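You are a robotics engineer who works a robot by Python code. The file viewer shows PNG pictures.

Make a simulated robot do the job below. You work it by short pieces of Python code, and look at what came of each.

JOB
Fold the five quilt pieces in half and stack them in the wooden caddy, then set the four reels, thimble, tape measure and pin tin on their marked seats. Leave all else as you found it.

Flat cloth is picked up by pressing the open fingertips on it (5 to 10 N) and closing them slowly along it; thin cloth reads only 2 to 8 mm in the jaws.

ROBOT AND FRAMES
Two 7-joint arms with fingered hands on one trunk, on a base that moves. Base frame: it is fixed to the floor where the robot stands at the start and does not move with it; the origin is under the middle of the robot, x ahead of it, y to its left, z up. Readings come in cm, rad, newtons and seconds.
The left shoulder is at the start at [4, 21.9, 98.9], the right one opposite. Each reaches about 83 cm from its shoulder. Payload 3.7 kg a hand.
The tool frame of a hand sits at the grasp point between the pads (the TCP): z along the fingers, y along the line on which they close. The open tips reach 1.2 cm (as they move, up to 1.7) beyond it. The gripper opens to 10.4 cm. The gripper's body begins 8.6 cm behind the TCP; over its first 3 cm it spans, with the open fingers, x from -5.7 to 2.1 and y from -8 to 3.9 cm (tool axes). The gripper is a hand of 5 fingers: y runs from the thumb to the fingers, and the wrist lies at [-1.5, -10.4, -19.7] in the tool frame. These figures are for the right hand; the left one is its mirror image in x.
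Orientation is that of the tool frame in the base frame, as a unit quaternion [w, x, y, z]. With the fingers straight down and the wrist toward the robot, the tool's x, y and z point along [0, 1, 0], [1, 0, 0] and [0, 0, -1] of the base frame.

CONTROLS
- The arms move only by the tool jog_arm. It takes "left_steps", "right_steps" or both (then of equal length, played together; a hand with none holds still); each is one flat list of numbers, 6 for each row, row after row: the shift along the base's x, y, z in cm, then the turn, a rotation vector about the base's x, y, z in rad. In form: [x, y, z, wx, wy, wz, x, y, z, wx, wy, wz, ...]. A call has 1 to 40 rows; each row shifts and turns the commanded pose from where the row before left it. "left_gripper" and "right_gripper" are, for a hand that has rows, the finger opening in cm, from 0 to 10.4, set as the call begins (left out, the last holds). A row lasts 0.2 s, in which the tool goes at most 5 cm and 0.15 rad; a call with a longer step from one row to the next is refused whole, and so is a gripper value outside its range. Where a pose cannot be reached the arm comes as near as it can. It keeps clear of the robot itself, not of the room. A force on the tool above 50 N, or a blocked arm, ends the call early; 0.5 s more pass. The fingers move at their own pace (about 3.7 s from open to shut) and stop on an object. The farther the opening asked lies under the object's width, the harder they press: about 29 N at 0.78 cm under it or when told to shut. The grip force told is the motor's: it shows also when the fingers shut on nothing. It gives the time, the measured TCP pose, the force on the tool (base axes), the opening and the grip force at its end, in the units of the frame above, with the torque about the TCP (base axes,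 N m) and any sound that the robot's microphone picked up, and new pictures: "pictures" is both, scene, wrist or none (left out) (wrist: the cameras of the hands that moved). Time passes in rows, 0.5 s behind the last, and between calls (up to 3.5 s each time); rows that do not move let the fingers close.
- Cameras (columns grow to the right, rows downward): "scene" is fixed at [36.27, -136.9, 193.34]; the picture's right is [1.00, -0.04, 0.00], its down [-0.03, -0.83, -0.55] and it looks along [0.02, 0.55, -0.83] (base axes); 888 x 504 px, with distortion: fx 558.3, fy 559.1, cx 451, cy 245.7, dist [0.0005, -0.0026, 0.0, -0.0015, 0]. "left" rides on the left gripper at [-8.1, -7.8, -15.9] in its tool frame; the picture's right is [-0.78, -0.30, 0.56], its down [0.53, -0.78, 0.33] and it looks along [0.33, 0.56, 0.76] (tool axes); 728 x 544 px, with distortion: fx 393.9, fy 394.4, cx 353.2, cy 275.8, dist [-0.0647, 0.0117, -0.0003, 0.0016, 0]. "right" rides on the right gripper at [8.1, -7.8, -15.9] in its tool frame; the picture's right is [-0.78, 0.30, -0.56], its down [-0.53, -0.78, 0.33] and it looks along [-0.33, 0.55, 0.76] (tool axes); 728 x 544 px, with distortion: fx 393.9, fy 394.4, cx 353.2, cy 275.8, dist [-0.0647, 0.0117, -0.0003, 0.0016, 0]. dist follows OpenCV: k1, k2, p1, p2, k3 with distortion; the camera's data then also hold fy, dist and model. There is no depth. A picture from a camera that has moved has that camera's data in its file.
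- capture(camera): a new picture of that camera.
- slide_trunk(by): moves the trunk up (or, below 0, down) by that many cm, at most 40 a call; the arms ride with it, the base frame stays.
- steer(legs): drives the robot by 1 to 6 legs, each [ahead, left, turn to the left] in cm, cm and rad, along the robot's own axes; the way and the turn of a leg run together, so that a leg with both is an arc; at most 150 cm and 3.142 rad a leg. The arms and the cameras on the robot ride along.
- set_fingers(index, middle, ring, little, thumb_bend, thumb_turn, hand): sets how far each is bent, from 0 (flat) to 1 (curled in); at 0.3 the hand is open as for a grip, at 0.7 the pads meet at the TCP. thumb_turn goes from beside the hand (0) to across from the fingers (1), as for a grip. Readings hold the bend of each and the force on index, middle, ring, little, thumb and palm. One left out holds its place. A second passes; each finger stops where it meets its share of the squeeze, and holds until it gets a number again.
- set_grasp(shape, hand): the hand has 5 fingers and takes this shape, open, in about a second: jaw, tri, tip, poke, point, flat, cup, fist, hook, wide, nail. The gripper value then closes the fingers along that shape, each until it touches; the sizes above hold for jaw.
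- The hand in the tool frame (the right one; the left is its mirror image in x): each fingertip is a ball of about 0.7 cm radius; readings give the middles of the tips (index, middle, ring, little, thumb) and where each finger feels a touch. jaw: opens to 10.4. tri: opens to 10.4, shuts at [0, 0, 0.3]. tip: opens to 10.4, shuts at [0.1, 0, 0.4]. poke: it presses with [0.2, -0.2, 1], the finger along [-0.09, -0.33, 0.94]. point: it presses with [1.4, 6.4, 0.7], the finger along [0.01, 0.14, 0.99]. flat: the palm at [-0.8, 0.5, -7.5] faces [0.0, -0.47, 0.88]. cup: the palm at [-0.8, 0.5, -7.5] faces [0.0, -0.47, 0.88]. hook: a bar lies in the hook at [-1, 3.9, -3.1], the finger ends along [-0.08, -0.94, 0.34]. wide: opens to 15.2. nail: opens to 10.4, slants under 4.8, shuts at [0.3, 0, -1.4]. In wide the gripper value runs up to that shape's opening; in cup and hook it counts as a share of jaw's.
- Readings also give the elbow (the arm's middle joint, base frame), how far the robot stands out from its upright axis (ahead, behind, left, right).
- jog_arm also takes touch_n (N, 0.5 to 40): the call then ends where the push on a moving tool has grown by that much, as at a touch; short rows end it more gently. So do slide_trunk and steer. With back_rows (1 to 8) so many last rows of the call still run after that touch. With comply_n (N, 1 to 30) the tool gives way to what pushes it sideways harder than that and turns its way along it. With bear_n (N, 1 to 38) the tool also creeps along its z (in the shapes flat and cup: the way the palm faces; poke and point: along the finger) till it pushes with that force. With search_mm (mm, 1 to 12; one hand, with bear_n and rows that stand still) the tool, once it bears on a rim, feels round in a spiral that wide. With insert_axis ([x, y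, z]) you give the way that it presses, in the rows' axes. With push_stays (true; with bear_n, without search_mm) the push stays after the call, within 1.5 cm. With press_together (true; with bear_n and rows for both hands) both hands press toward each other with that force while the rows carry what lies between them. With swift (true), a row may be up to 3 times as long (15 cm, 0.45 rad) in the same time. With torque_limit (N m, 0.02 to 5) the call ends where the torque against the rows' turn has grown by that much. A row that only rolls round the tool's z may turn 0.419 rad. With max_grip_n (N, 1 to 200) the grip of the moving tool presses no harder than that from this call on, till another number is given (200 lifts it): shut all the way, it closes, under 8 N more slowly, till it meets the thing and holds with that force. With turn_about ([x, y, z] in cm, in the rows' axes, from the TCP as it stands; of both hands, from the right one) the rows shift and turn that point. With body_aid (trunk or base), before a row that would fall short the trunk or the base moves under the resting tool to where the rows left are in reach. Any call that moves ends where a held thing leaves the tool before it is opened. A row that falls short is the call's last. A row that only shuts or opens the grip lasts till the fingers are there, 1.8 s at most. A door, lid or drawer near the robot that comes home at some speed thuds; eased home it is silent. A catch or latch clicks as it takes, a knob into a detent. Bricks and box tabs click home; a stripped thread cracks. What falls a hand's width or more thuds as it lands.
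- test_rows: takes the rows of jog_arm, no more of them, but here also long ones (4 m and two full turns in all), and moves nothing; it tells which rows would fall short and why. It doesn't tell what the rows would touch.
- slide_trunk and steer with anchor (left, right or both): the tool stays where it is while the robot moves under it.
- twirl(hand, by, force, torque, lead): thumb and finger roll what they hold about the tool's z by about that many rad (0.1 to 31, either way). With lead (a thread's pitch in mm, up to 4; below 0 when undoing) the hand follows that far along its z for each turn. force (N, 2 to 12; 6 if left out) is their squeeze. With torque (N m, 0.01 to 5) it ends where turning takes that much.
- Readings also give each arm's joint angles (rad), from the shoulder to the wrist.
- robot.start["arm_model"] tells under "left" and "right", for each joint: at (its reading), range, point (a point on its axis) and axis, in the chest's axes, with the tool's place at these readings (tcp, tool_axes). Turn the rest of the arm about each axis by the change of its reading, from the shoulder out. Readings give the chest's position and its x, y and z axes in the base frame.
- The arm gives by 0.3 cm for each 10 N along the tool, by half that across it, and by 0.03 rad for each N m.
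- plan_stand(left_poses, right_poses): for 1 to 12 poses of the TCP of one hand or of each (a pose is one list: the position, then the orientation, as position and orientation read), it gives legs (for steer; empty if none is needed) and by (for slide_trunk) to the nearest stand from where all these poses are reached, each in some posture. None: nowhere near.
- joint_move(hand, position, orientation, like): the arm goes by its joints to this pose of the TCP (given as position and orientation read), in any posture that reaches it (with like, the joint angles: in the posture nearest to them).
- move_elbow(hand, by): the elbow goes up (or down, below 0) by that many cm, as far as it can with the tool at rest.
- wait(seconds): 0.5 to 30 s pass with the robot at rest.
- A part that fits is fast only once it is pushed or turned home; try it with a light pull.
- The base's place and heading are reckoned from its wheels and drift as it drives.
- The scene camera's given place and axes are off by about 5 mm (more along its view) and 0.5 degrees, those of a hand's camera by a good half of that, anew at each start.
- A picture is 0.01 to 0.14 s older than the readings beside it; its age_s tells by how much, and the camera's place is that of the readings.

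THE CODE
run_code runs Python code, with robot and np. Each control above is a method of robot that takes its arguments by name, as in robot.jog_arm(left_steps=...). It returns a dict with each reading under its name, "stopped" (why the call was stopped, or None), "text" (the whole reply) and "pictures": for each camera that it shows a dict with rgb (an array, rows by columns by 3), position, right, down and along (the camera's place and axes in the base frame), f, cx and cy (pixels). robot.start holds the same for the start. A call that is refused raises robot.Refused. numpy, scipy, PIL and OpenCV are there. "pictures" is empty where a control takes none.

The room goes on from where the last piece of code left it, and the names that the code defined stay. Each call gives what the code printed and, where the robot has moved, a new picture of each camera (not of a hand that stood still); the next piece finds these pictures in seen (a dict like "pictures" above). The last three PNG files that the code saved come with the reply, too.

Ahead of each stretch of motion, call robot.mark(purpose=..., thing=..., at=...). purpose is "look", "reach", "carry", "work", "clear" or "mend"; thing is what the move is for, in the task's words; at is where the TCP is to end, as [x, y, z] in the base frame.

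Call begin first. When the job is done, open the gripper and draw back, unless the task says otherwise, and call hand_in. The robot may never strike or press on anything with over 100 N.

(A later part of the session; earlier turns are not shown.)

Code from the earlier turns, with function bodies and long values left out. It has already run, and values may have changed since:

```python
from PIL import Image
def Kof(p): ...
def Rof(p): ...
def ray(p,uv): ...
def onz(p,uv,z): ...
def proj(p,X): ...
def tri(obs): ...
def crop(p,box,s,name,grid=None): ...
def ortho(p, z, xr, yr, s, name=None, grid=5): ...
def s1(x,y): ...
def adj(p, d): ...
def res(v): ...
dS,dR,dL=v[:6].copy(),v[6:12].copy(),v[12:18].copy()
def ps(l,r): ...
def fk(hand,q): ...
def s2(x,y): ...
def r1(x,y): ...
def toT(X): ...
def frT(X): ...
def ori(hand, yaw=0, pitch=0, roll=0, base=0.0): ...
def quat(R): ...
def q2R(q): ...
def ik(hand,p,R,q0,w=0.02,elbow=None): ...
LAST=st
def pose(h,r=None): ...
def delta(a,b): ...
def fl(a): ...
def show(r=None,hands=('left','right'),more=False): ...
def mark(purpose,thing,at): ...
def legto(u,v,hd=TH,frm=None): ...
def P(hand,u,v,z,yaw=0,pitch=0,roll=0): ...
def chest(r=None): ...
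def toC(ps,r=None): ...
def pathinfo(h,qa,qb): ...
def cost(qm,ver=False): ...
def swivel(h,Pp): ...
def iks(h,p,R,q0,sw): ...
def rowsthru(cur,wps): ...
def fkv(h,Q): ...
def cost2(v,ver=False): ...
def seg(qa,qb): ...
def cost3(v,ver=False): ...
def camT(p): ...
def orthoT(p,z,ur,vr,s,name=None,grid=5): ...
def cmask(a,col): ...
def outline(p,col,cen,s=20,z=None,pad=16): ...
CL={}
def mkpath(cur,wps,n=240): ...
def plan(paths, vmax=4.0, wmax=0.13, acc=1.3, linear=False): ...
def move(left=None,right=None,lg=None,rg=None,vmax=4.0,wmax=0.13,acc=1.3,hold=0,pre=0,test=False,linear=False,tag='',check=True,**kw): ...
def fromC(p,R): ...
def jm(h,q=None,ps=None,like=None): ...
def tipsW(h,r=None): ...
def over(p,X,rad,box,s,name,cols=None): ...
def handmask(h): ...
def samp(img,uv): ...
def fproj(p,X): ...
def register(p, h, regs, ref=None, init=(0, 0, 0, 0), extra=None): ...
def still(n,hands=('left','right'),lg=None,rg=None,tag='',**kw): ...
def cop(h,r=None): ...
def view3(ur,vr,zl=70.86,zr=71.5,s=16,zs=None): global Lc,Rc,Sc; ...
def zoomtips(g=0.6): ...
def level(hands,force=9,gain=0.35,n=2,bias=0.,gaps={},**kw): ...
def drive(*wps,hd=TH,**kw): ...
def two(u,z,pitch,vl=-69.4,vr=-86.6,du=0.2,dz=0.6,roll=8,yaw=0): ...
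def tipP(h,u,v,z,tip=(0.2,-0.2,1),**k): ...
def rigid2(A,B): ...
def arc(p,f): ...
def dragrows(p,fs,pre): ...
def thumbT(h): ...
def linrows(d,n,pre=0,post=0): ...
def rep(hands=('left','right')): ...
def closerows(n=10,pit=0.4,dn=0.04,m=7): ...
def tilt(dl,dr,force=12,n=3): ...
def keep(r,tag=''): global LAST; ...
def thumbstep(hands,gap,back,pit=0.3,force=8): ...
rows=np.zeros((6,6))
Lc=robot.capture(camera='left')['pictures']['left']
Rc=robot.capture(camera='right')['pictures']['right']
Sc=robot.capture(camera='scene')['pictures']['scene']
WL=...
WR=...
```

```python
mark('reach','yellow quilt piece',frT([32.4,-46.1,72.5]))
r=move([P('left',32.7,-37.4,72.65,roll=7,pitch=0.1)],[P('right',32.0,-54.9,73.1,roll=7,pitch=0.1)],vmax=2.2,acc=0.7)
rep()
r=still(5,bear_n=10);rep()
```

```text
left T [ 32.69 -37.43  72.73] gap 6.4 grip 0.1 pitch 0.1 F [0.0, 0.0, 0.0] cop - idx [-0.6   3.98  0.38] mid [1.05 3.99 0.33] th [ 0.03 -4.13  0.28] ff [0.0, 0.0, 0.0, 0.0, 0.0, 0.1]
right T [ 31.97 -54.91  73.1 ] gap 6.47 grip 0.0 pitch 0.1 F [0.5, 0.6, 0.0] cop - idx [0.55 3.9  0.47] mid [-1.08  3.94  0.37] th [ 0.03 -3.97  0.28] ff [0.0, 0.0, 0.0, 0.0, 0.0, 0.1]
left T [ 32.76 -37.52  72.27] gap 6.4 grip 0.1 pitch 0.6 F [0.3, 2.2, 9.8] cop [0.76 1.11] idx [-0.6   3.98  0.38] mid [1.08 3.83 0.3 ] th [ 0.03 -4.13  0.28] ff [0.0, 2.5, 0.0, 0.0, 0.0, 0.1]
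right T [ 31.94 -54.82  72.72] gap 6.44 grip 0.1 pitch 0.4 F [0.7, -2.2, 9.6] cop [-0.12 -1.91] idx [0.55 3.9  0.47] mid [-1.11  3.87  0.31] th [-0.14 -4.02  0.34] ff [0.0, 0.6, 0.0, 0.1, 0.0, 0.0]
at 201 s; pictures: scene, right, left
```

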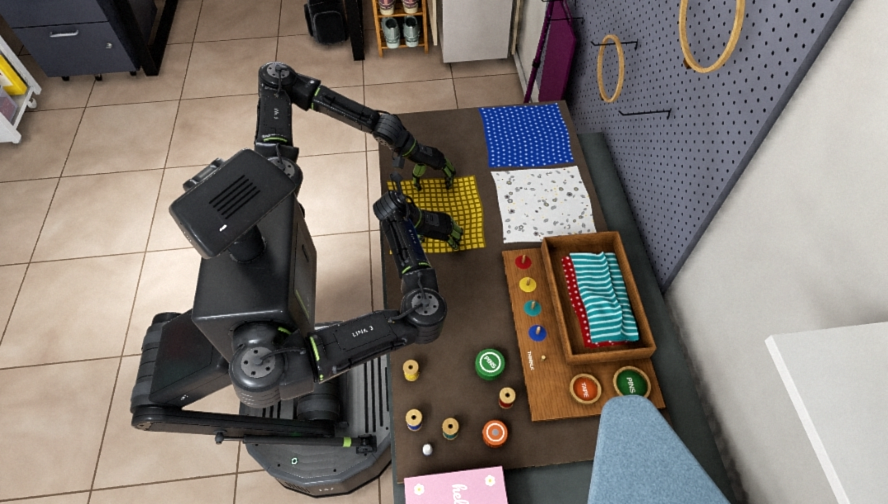

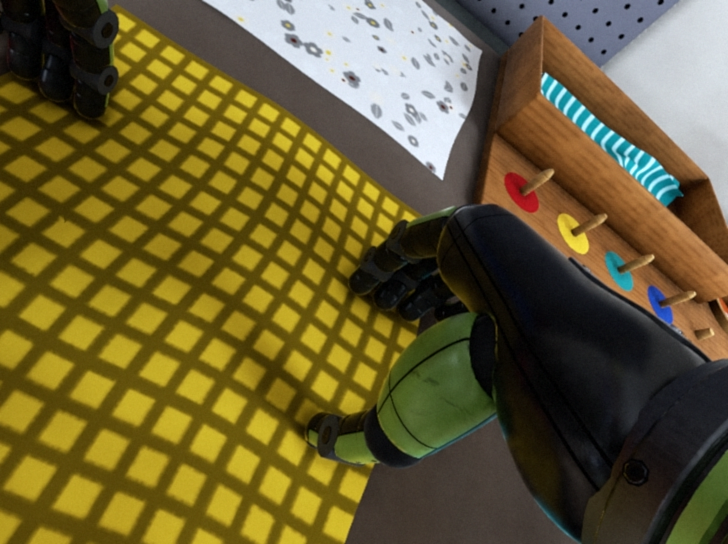

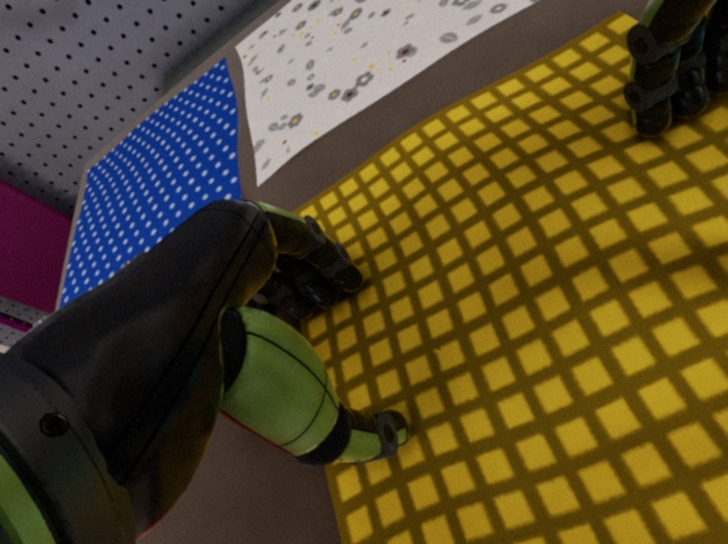

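```python
print(LAST['left_bend'],LAST['right_bend'])
mark('work','yellow quilt piece',frT([32.4,-46.1,72.5]))
b=0.655
r=keep(robot.set_fingers(index=b,middle=b,ring=b,little=b,hand='left'));rep(['left'])
r=keep(robot.set_fingers(index=b,middle=b,ring=b,little=b,hand='right'));rep()
view3((15,50),(-66,-28));zoomtips()
```

```text
[0.45, 0.45, 0.45, 0.45, 0.46, 0.99] [0.45, 0.46, 0.45, 0.45, 0.45, 1.0]
left T [ 32.91 -37.56  72.32] gap 3.94 grip 2.2 pitch 1.2 F [3.3, 0.6, 9.1] cop [3.15 0.91] idx [-0.55  1.39  0.38] mid [1.04 3.4  0.37] th [ 0.03 -4.13  0.28] ff [0.1, 3.6, 0.1, 0.0, 0.0, 0.0]
left T [ 32.93 -37.54  72.32] gap 3.98 grip 1.8 pitch 1.1 F [3.0, 0.3, 9.3] cop [3.24 1.02] idx [-0.55  1.39  0.38] mid [1.12 3.33 0.33] th [-0.05 -4.09  0.28] ff [0.0, 3.6, 0.0, 0.0, 0.0, 0.0]
right T [ 32.08 -54.81  72.8 ] gap 4.02 grip 1.0 pitch 0.6 F [3.2, -0.4, 11.0] cop [ 0.65 -1.28] idx [0.65 1.28 0.45] mid [-1.11  3.27  0.41] th [ 0.05 -4.09  0.3 ] ff [0.0, 1.3, 0.0, 0.0, 0.0, 0.0]
at 203 s; pictures: scene, right, left, o1.png, t.png
```

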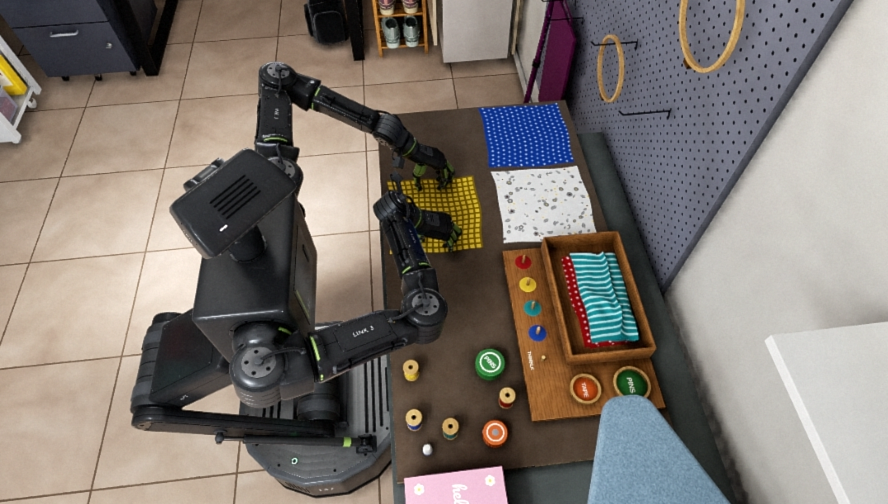

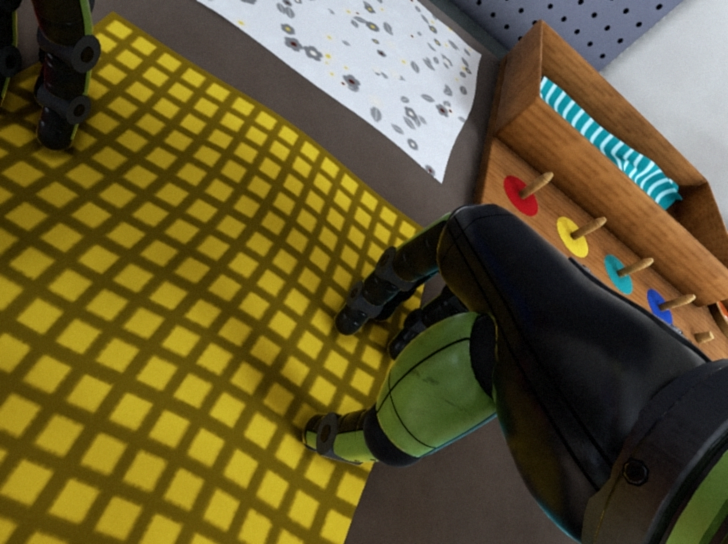

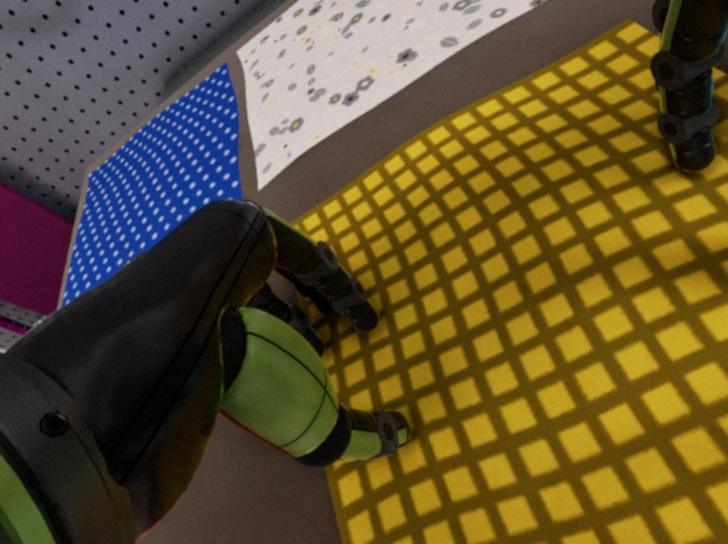

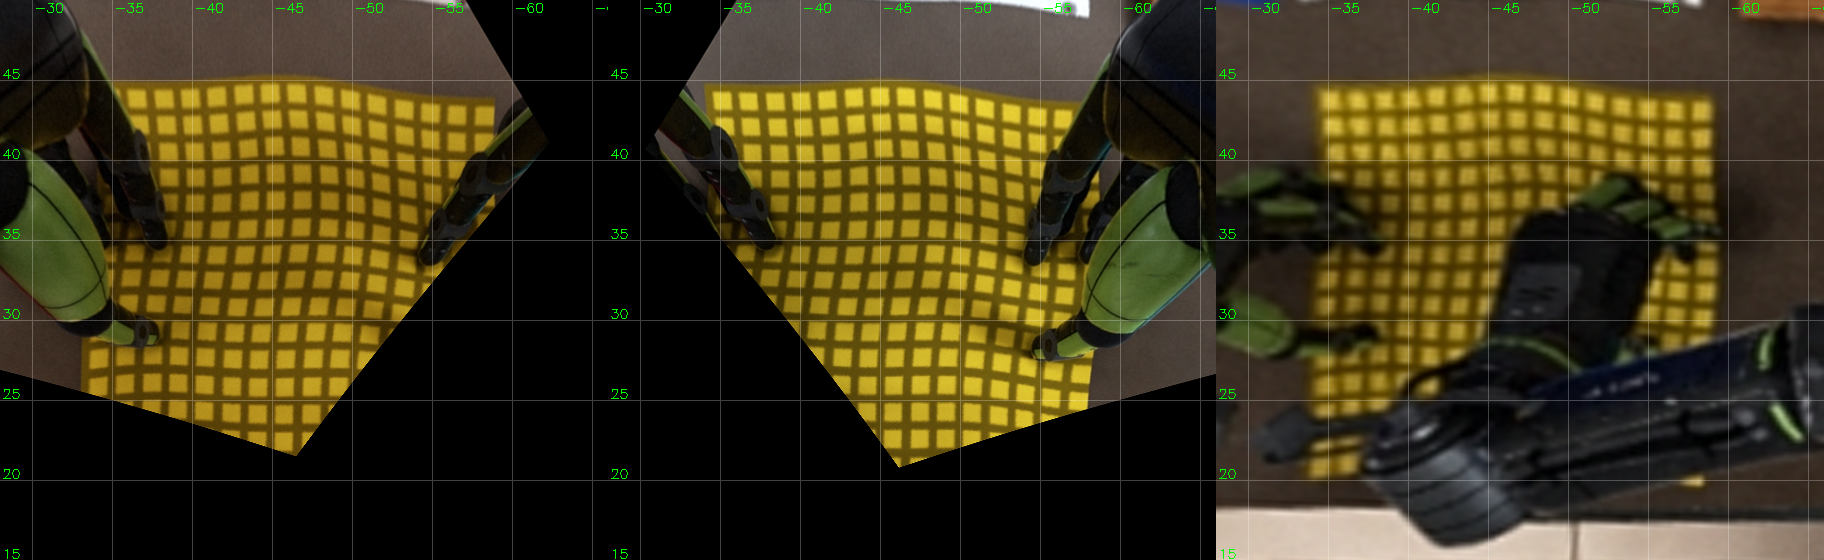

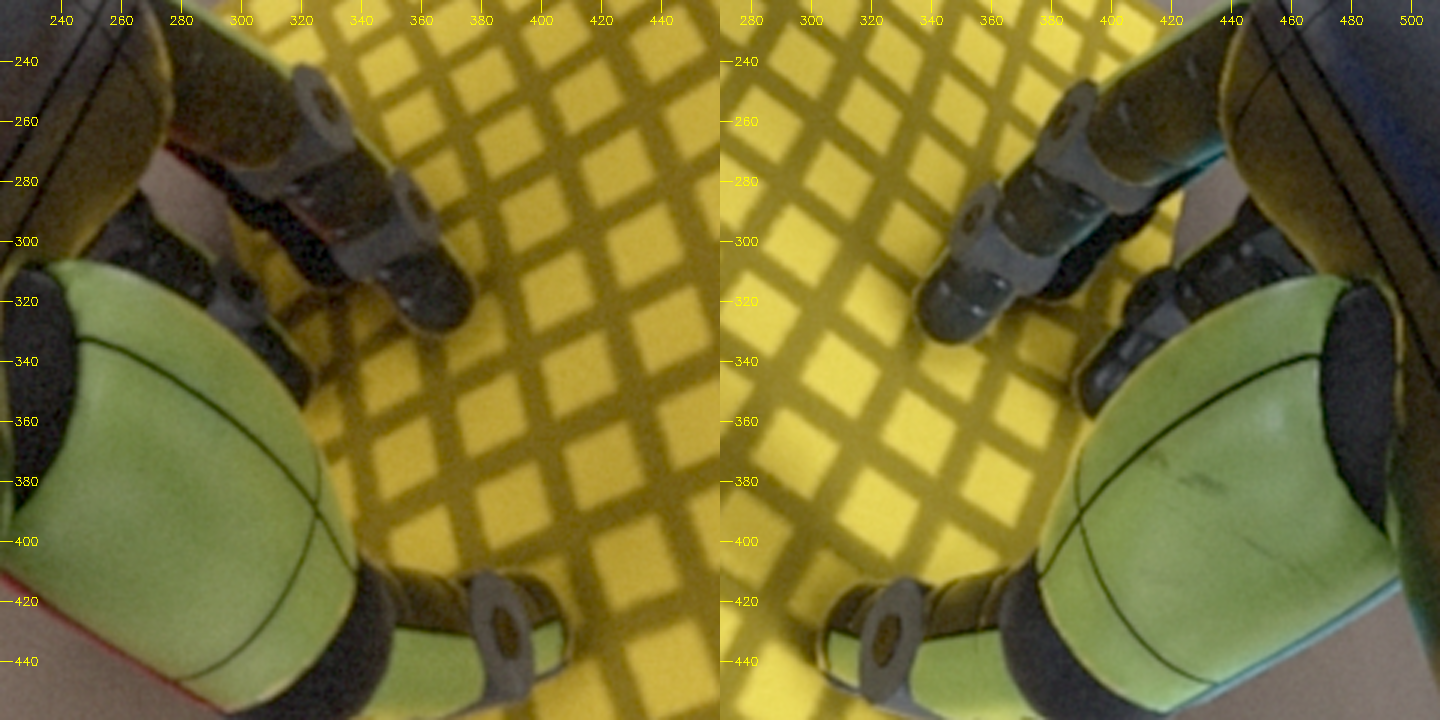

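```python
print(LAST['left_bend'],LAST['right_bend'])
rows=np.zeros((5,6));rl=rows.copy();rl[0,3:]=frT([0,-np.radians(0.3),0])
r=keep(robot.jog_arm(left_steps=fl(rl),right_steps=fl(rows),left_gripper=5.0,right_gripper=5.0,bear_n=8));rep()
print(LAST['left_bend'],LAST['right_bend'])
view3((15,50),(-66,-28));zoomtips()
```

```text
[0.65, 0.5, 0.65, 0.65, 0.49, 1.0] [0.65, 0.51, 0.65, 0.56, 0.46, 0.99]
left T [ 32.89 -37.54  72.35] gap 4.84 grip 0.0 pitch 0.9 F [2.8, 0.4, 7.3] cop [2.93 1.37] idx [-0.6   3.24  0.39] mid [1.05 3.22 0.4 ] th [ 0.11 -3.23  0.3 ] ff [0.0, 2.9, 0.1, 0.0, 0.1, 0.0]
right T [ 32.03 -54.8   72.8 ] gap 4.95 grip 0.0 pitch 0.6 F [2.4, 1.8, 7.3] cop [ 2.01 -2.78] idx [0.48 3.2  0.35] mid [-1.11  3.27  0.41] th [ 0.01 -3.35  0.34] ff [0.1, 0.8, 0.0, 0.0, 0.0, 0.0]
[0.51, 0.51, 0.51, 0.51, 0.52, 1.0] [0.5, 0.51, 0.51, 0.51, 0.51, 1.0]
at 205 s; pictures: scene, right, left, o1.png, t.png
```

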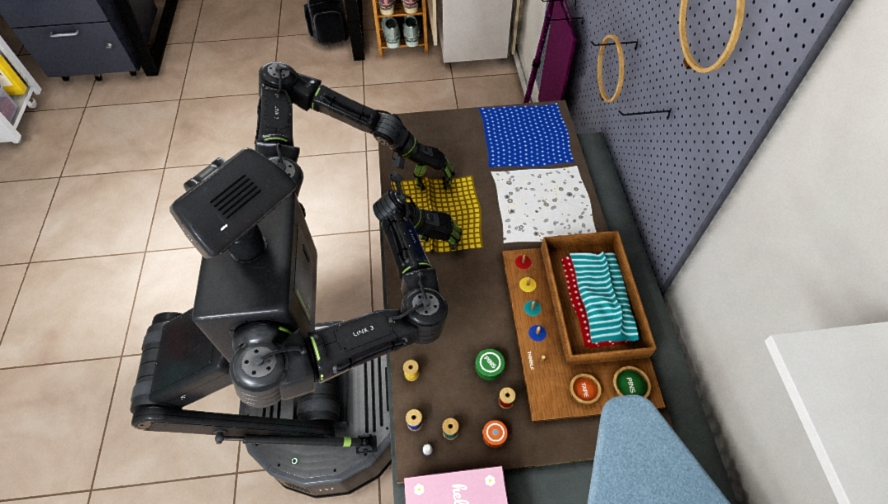

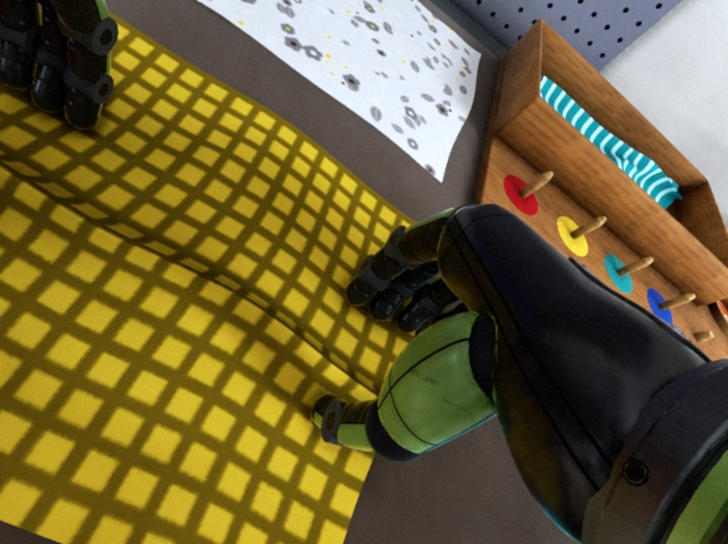

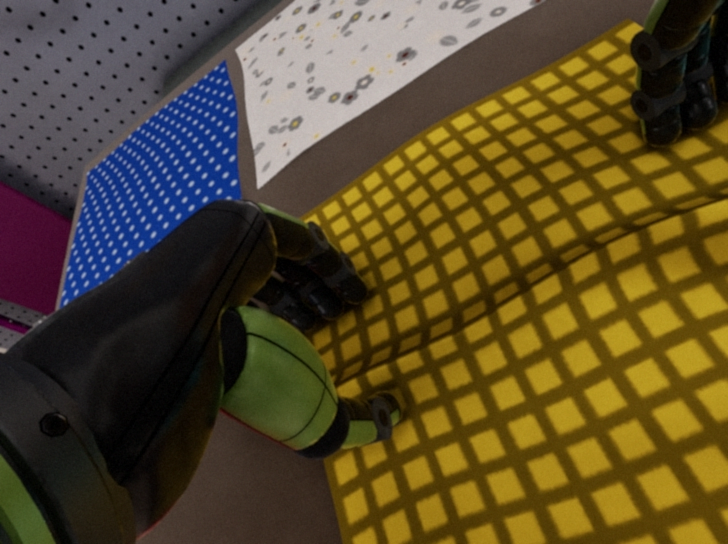

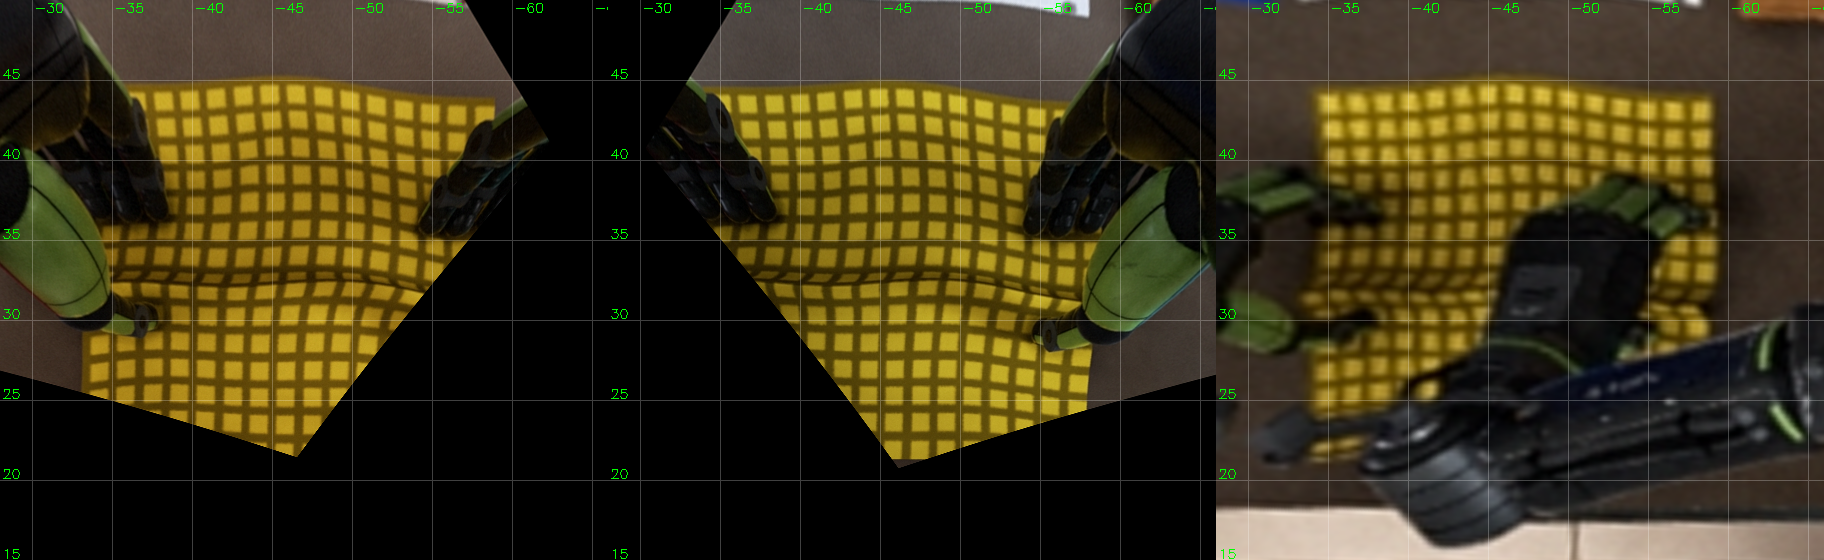

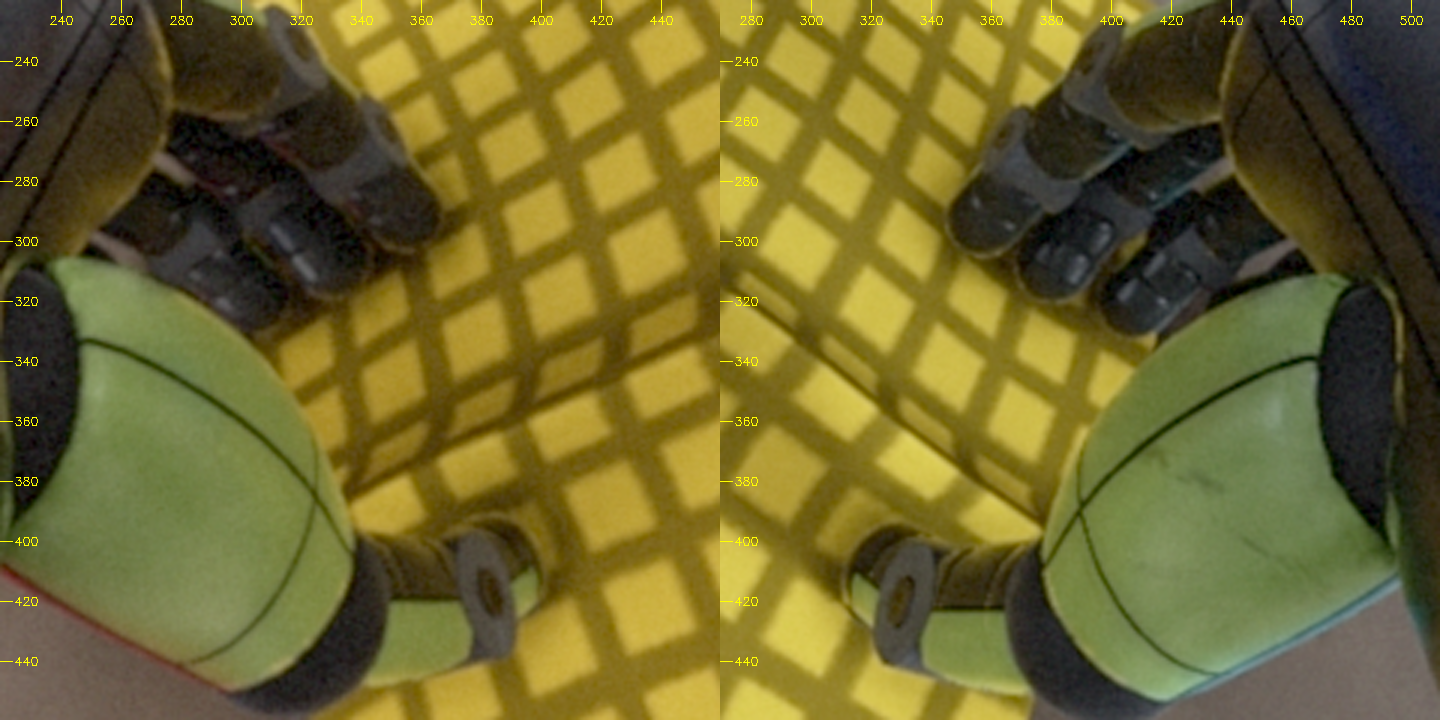

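```python
def crow(n,p0,pr,m,dn=0.0):
    rows=np.zeros((n,6));ang=np.zeros(n);ang[0]=p0;ang[1:1+m]=pr
    rows[:,3:]=np.array([frT([0,-np.radians(a),0]) for a in ang]);rows[:m+1,2]=-dn;return fl(rows)
r=keep(robot.jog_arm(left_steps=crow(6,0.7,0.2,4),right_steps=crow(6,0.6,0.2,4),left_gripper=2.2,right_gripper=2.2,bear_n=8));rep()
view3((15,50),(-66,-28));zoomtips()
```

```text
!! stopped in row 5 (left hand): the held thing left the tool; the commanded pose is now the measured one
left T [ 32.82 -37.54  72.27] gap 1.91 grip 0.0 pitch 1.7 F [0.9, 0.4, 4.3] cop [-0.99 -0.51] idx [-0.61  1.81  0.47] mid [1.08 1.61 0.31] th [-0.01 -1.27  0.14] ff [0.0, 0.0, 0.0, 0.1, 0.0, 0.0]
right T [ 31.88 -54.79  72.75] gap 1.48 grip 28.1 pitch 1.1 F [0.5, 0.4, 0.1] cop - idx [0.55 0.85 0.19] mid [-1.12  1.3   0.12] th [ 0.03  0.29 -0.38] ff [0.0, 0.0, 0.0, 0.0, 0.1, 0.0]
at 207 s; pictures: scene, right, left, o1.png, t.png
```

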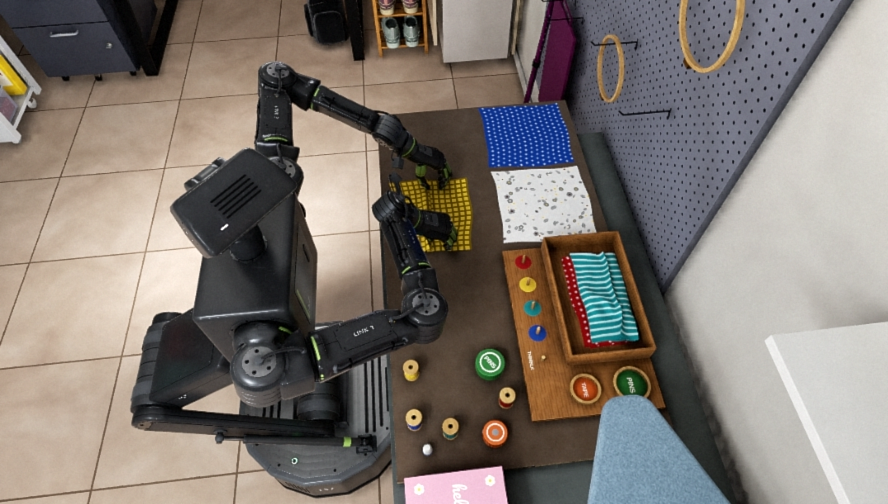

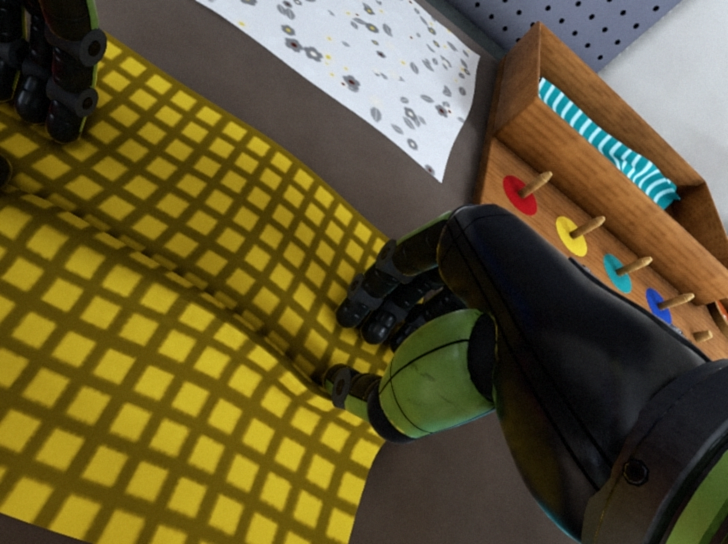

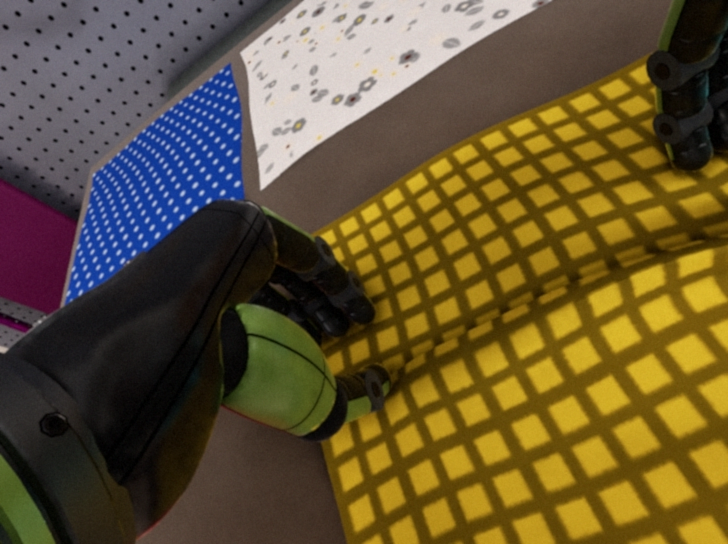

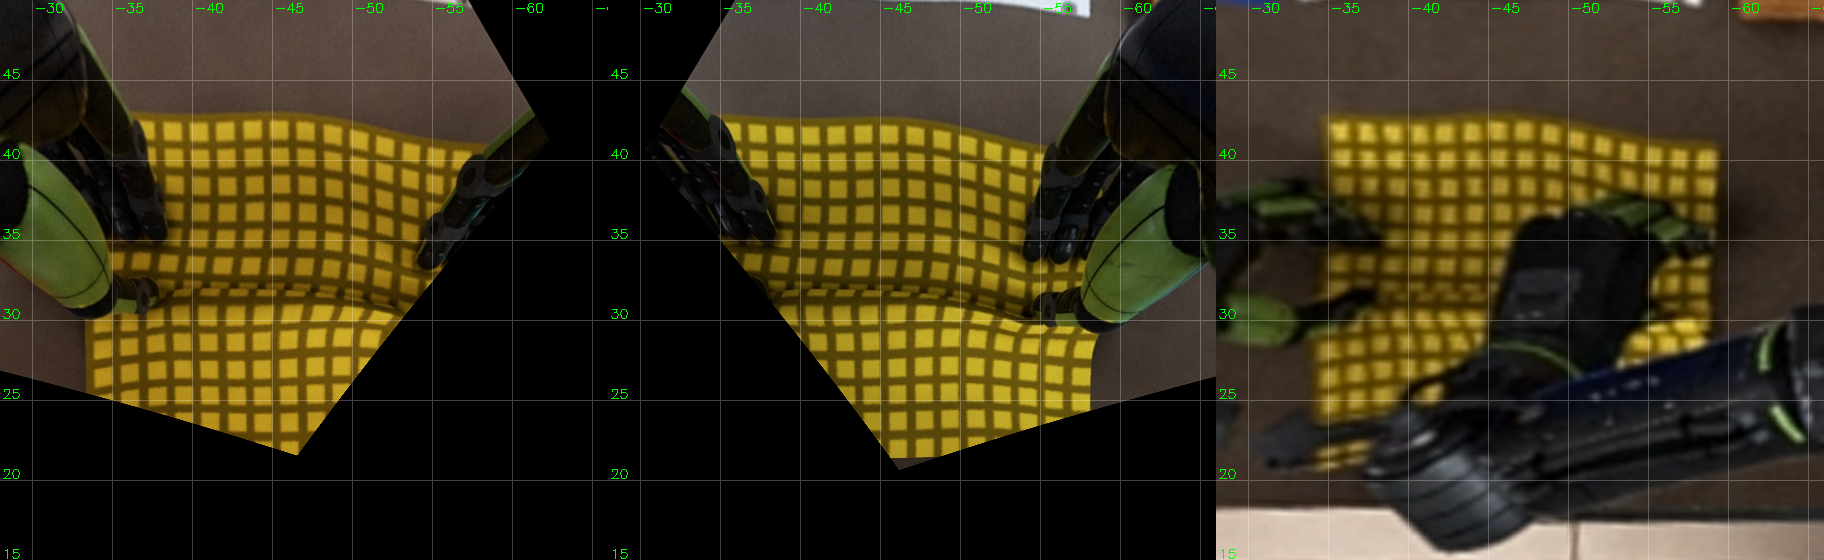

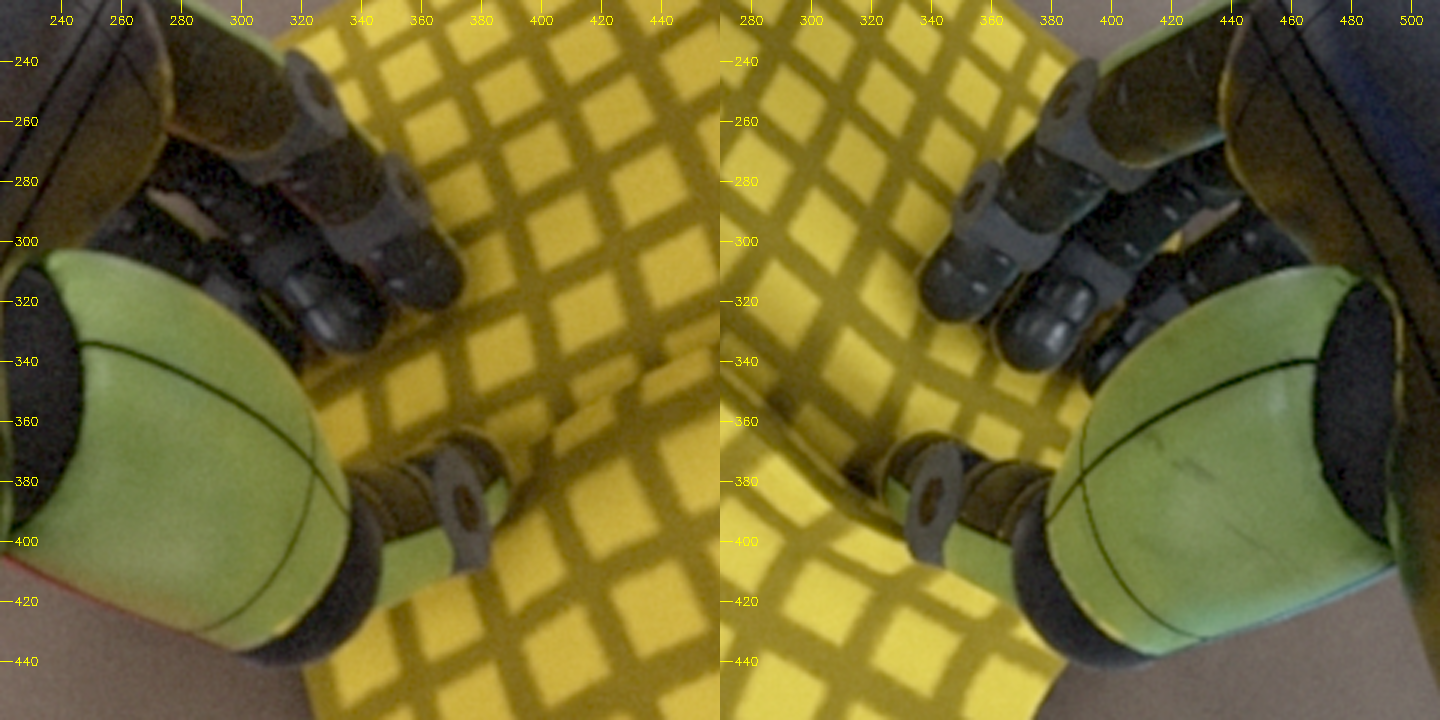

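```python
r=keep(robot.wait(seconds=0.5));rep();print(LAST['left_bend'],LAST['right_bend'])
view3((15,50),(-66,-28));zoomtips()
crop(Sc['rgb'],(380,160,500,270),9,'s.png',20)
```

```text
left T [ 32.92 -37.57  72.38] gap 2.22 grip 0.1 pitch 1.6 F [2.2, 0.7, 5.7] cop [-2.25 -0.34] idx [-0.61  1.81  0.47] mid [1.15 1.78 0.46] th [ 0.1  -1.88  0.27] ff [0.0, 0.0, 0.0, 0.1, 0.0, 0.1]
right T [ 31.94 -54.79  72.8 ] gap 2.11 grip 0.1 pitch 1.1 F [0.9, 0.3, 1.6] cop [-5.41 -4.85] idx [0.53 1.78 0.38] mid [-1.13  1.8   0.4 ] th [-0.03 -1.86  0.29] ff [0.1, 0.0, 0.0, 0.0, 0.1, 0.0]
[0.62, 0.61, 0.61, 0.61, 0.61, 1.0] [0.61, 0.62, 0.61, 0.62, 0.62, 1.0]
at 207 s; pictures: scene, o1.png, t.png, s.png
```

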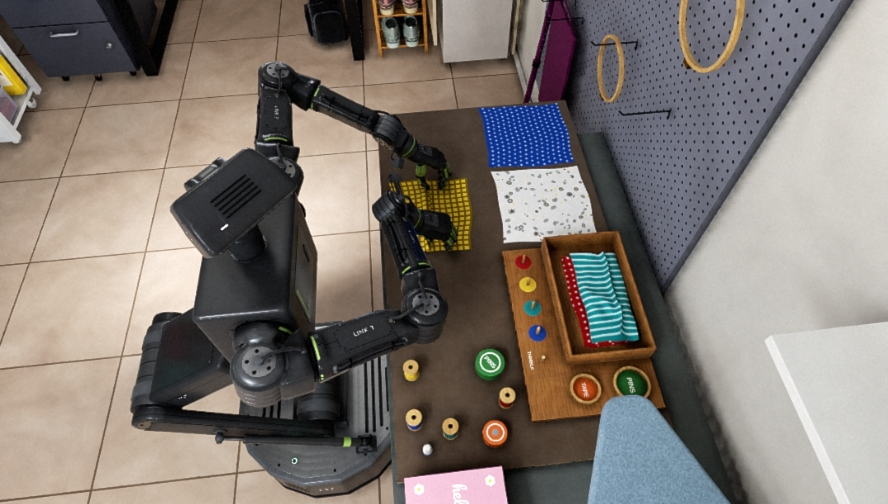

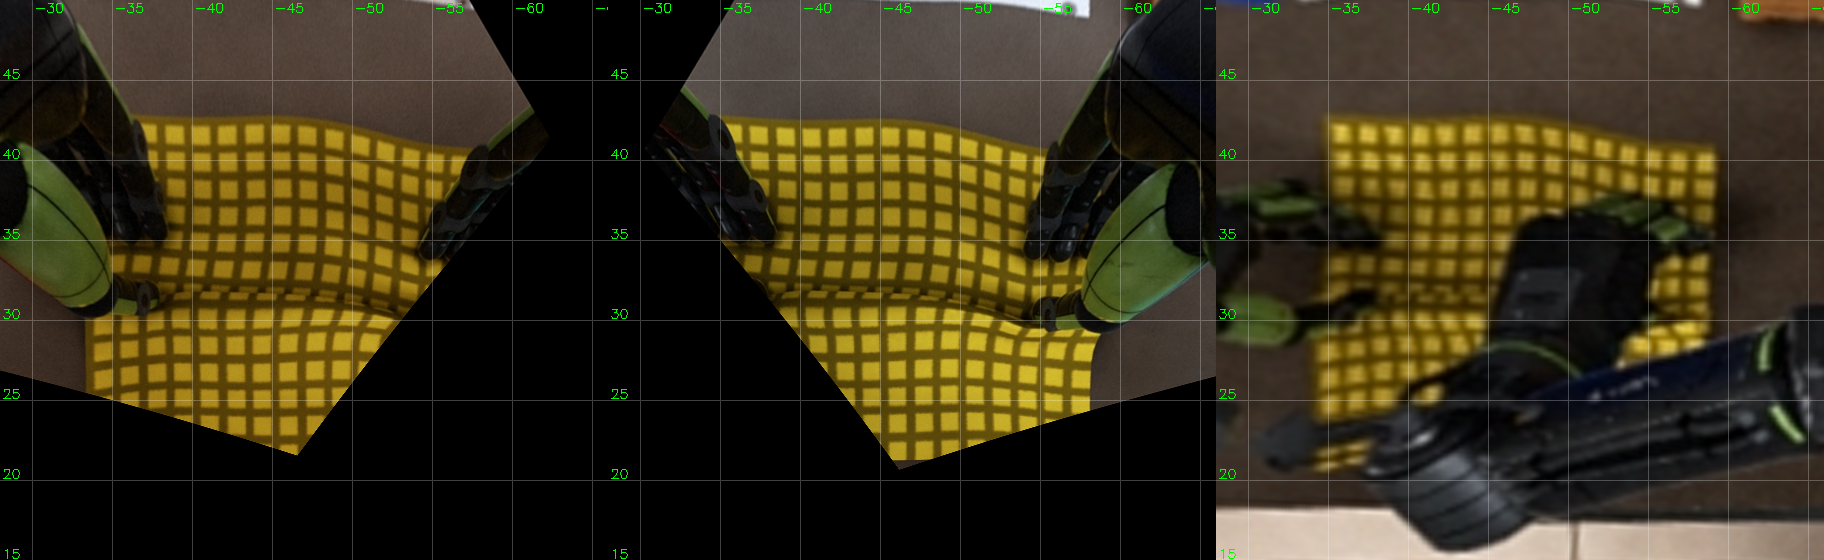

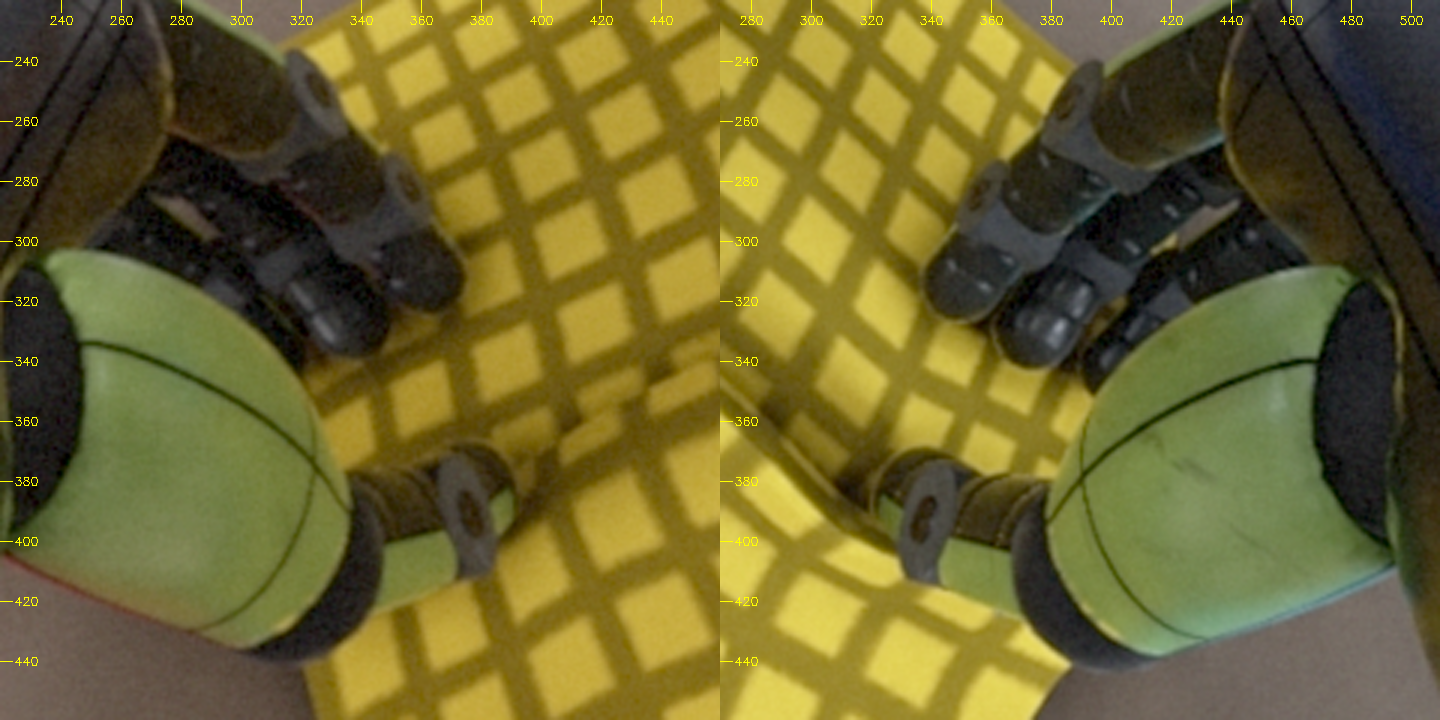

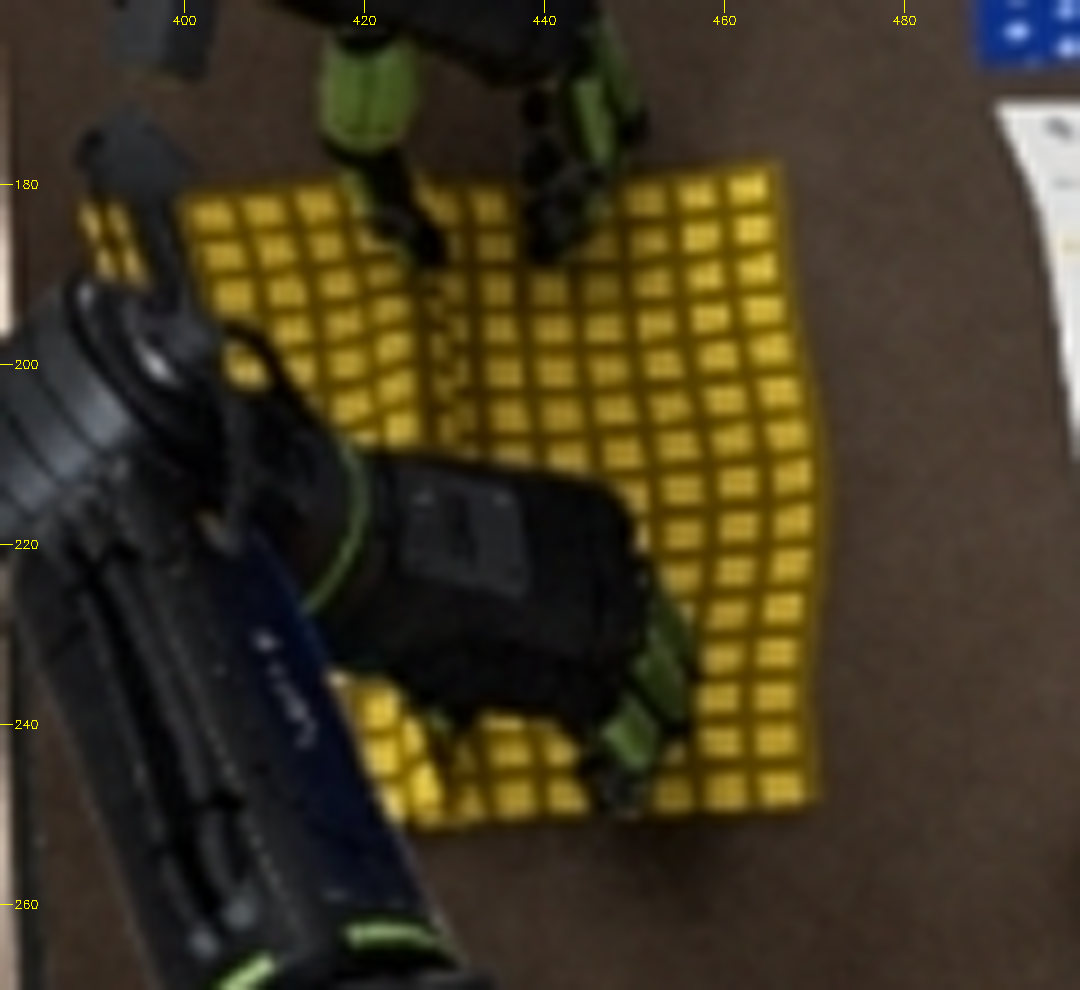

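```python
g=lambda a:(255*(a/255.)**0.7).astype('u1')
a=orthoT(Lc,70.9,(19,45),(-60,-32),32,grid=2);b=orthoT(Rc,71.5,(19,45),(-60,-32),32,grid=2)
Image.fromarray(g(np.hstack([a,b]))).save('o1.png')
Image.fromarray(g(np.hstack([Lc['rgb'],Rc['rgb']]))).save('lr.png')
print(toT(Lc['position']),toT(Rc['position']))
```

```text
[ 24.66 -43.67  89.01] [ 23.85 -48.7   89.44]
at 207 s; pictures: o1.png, lr.png
```

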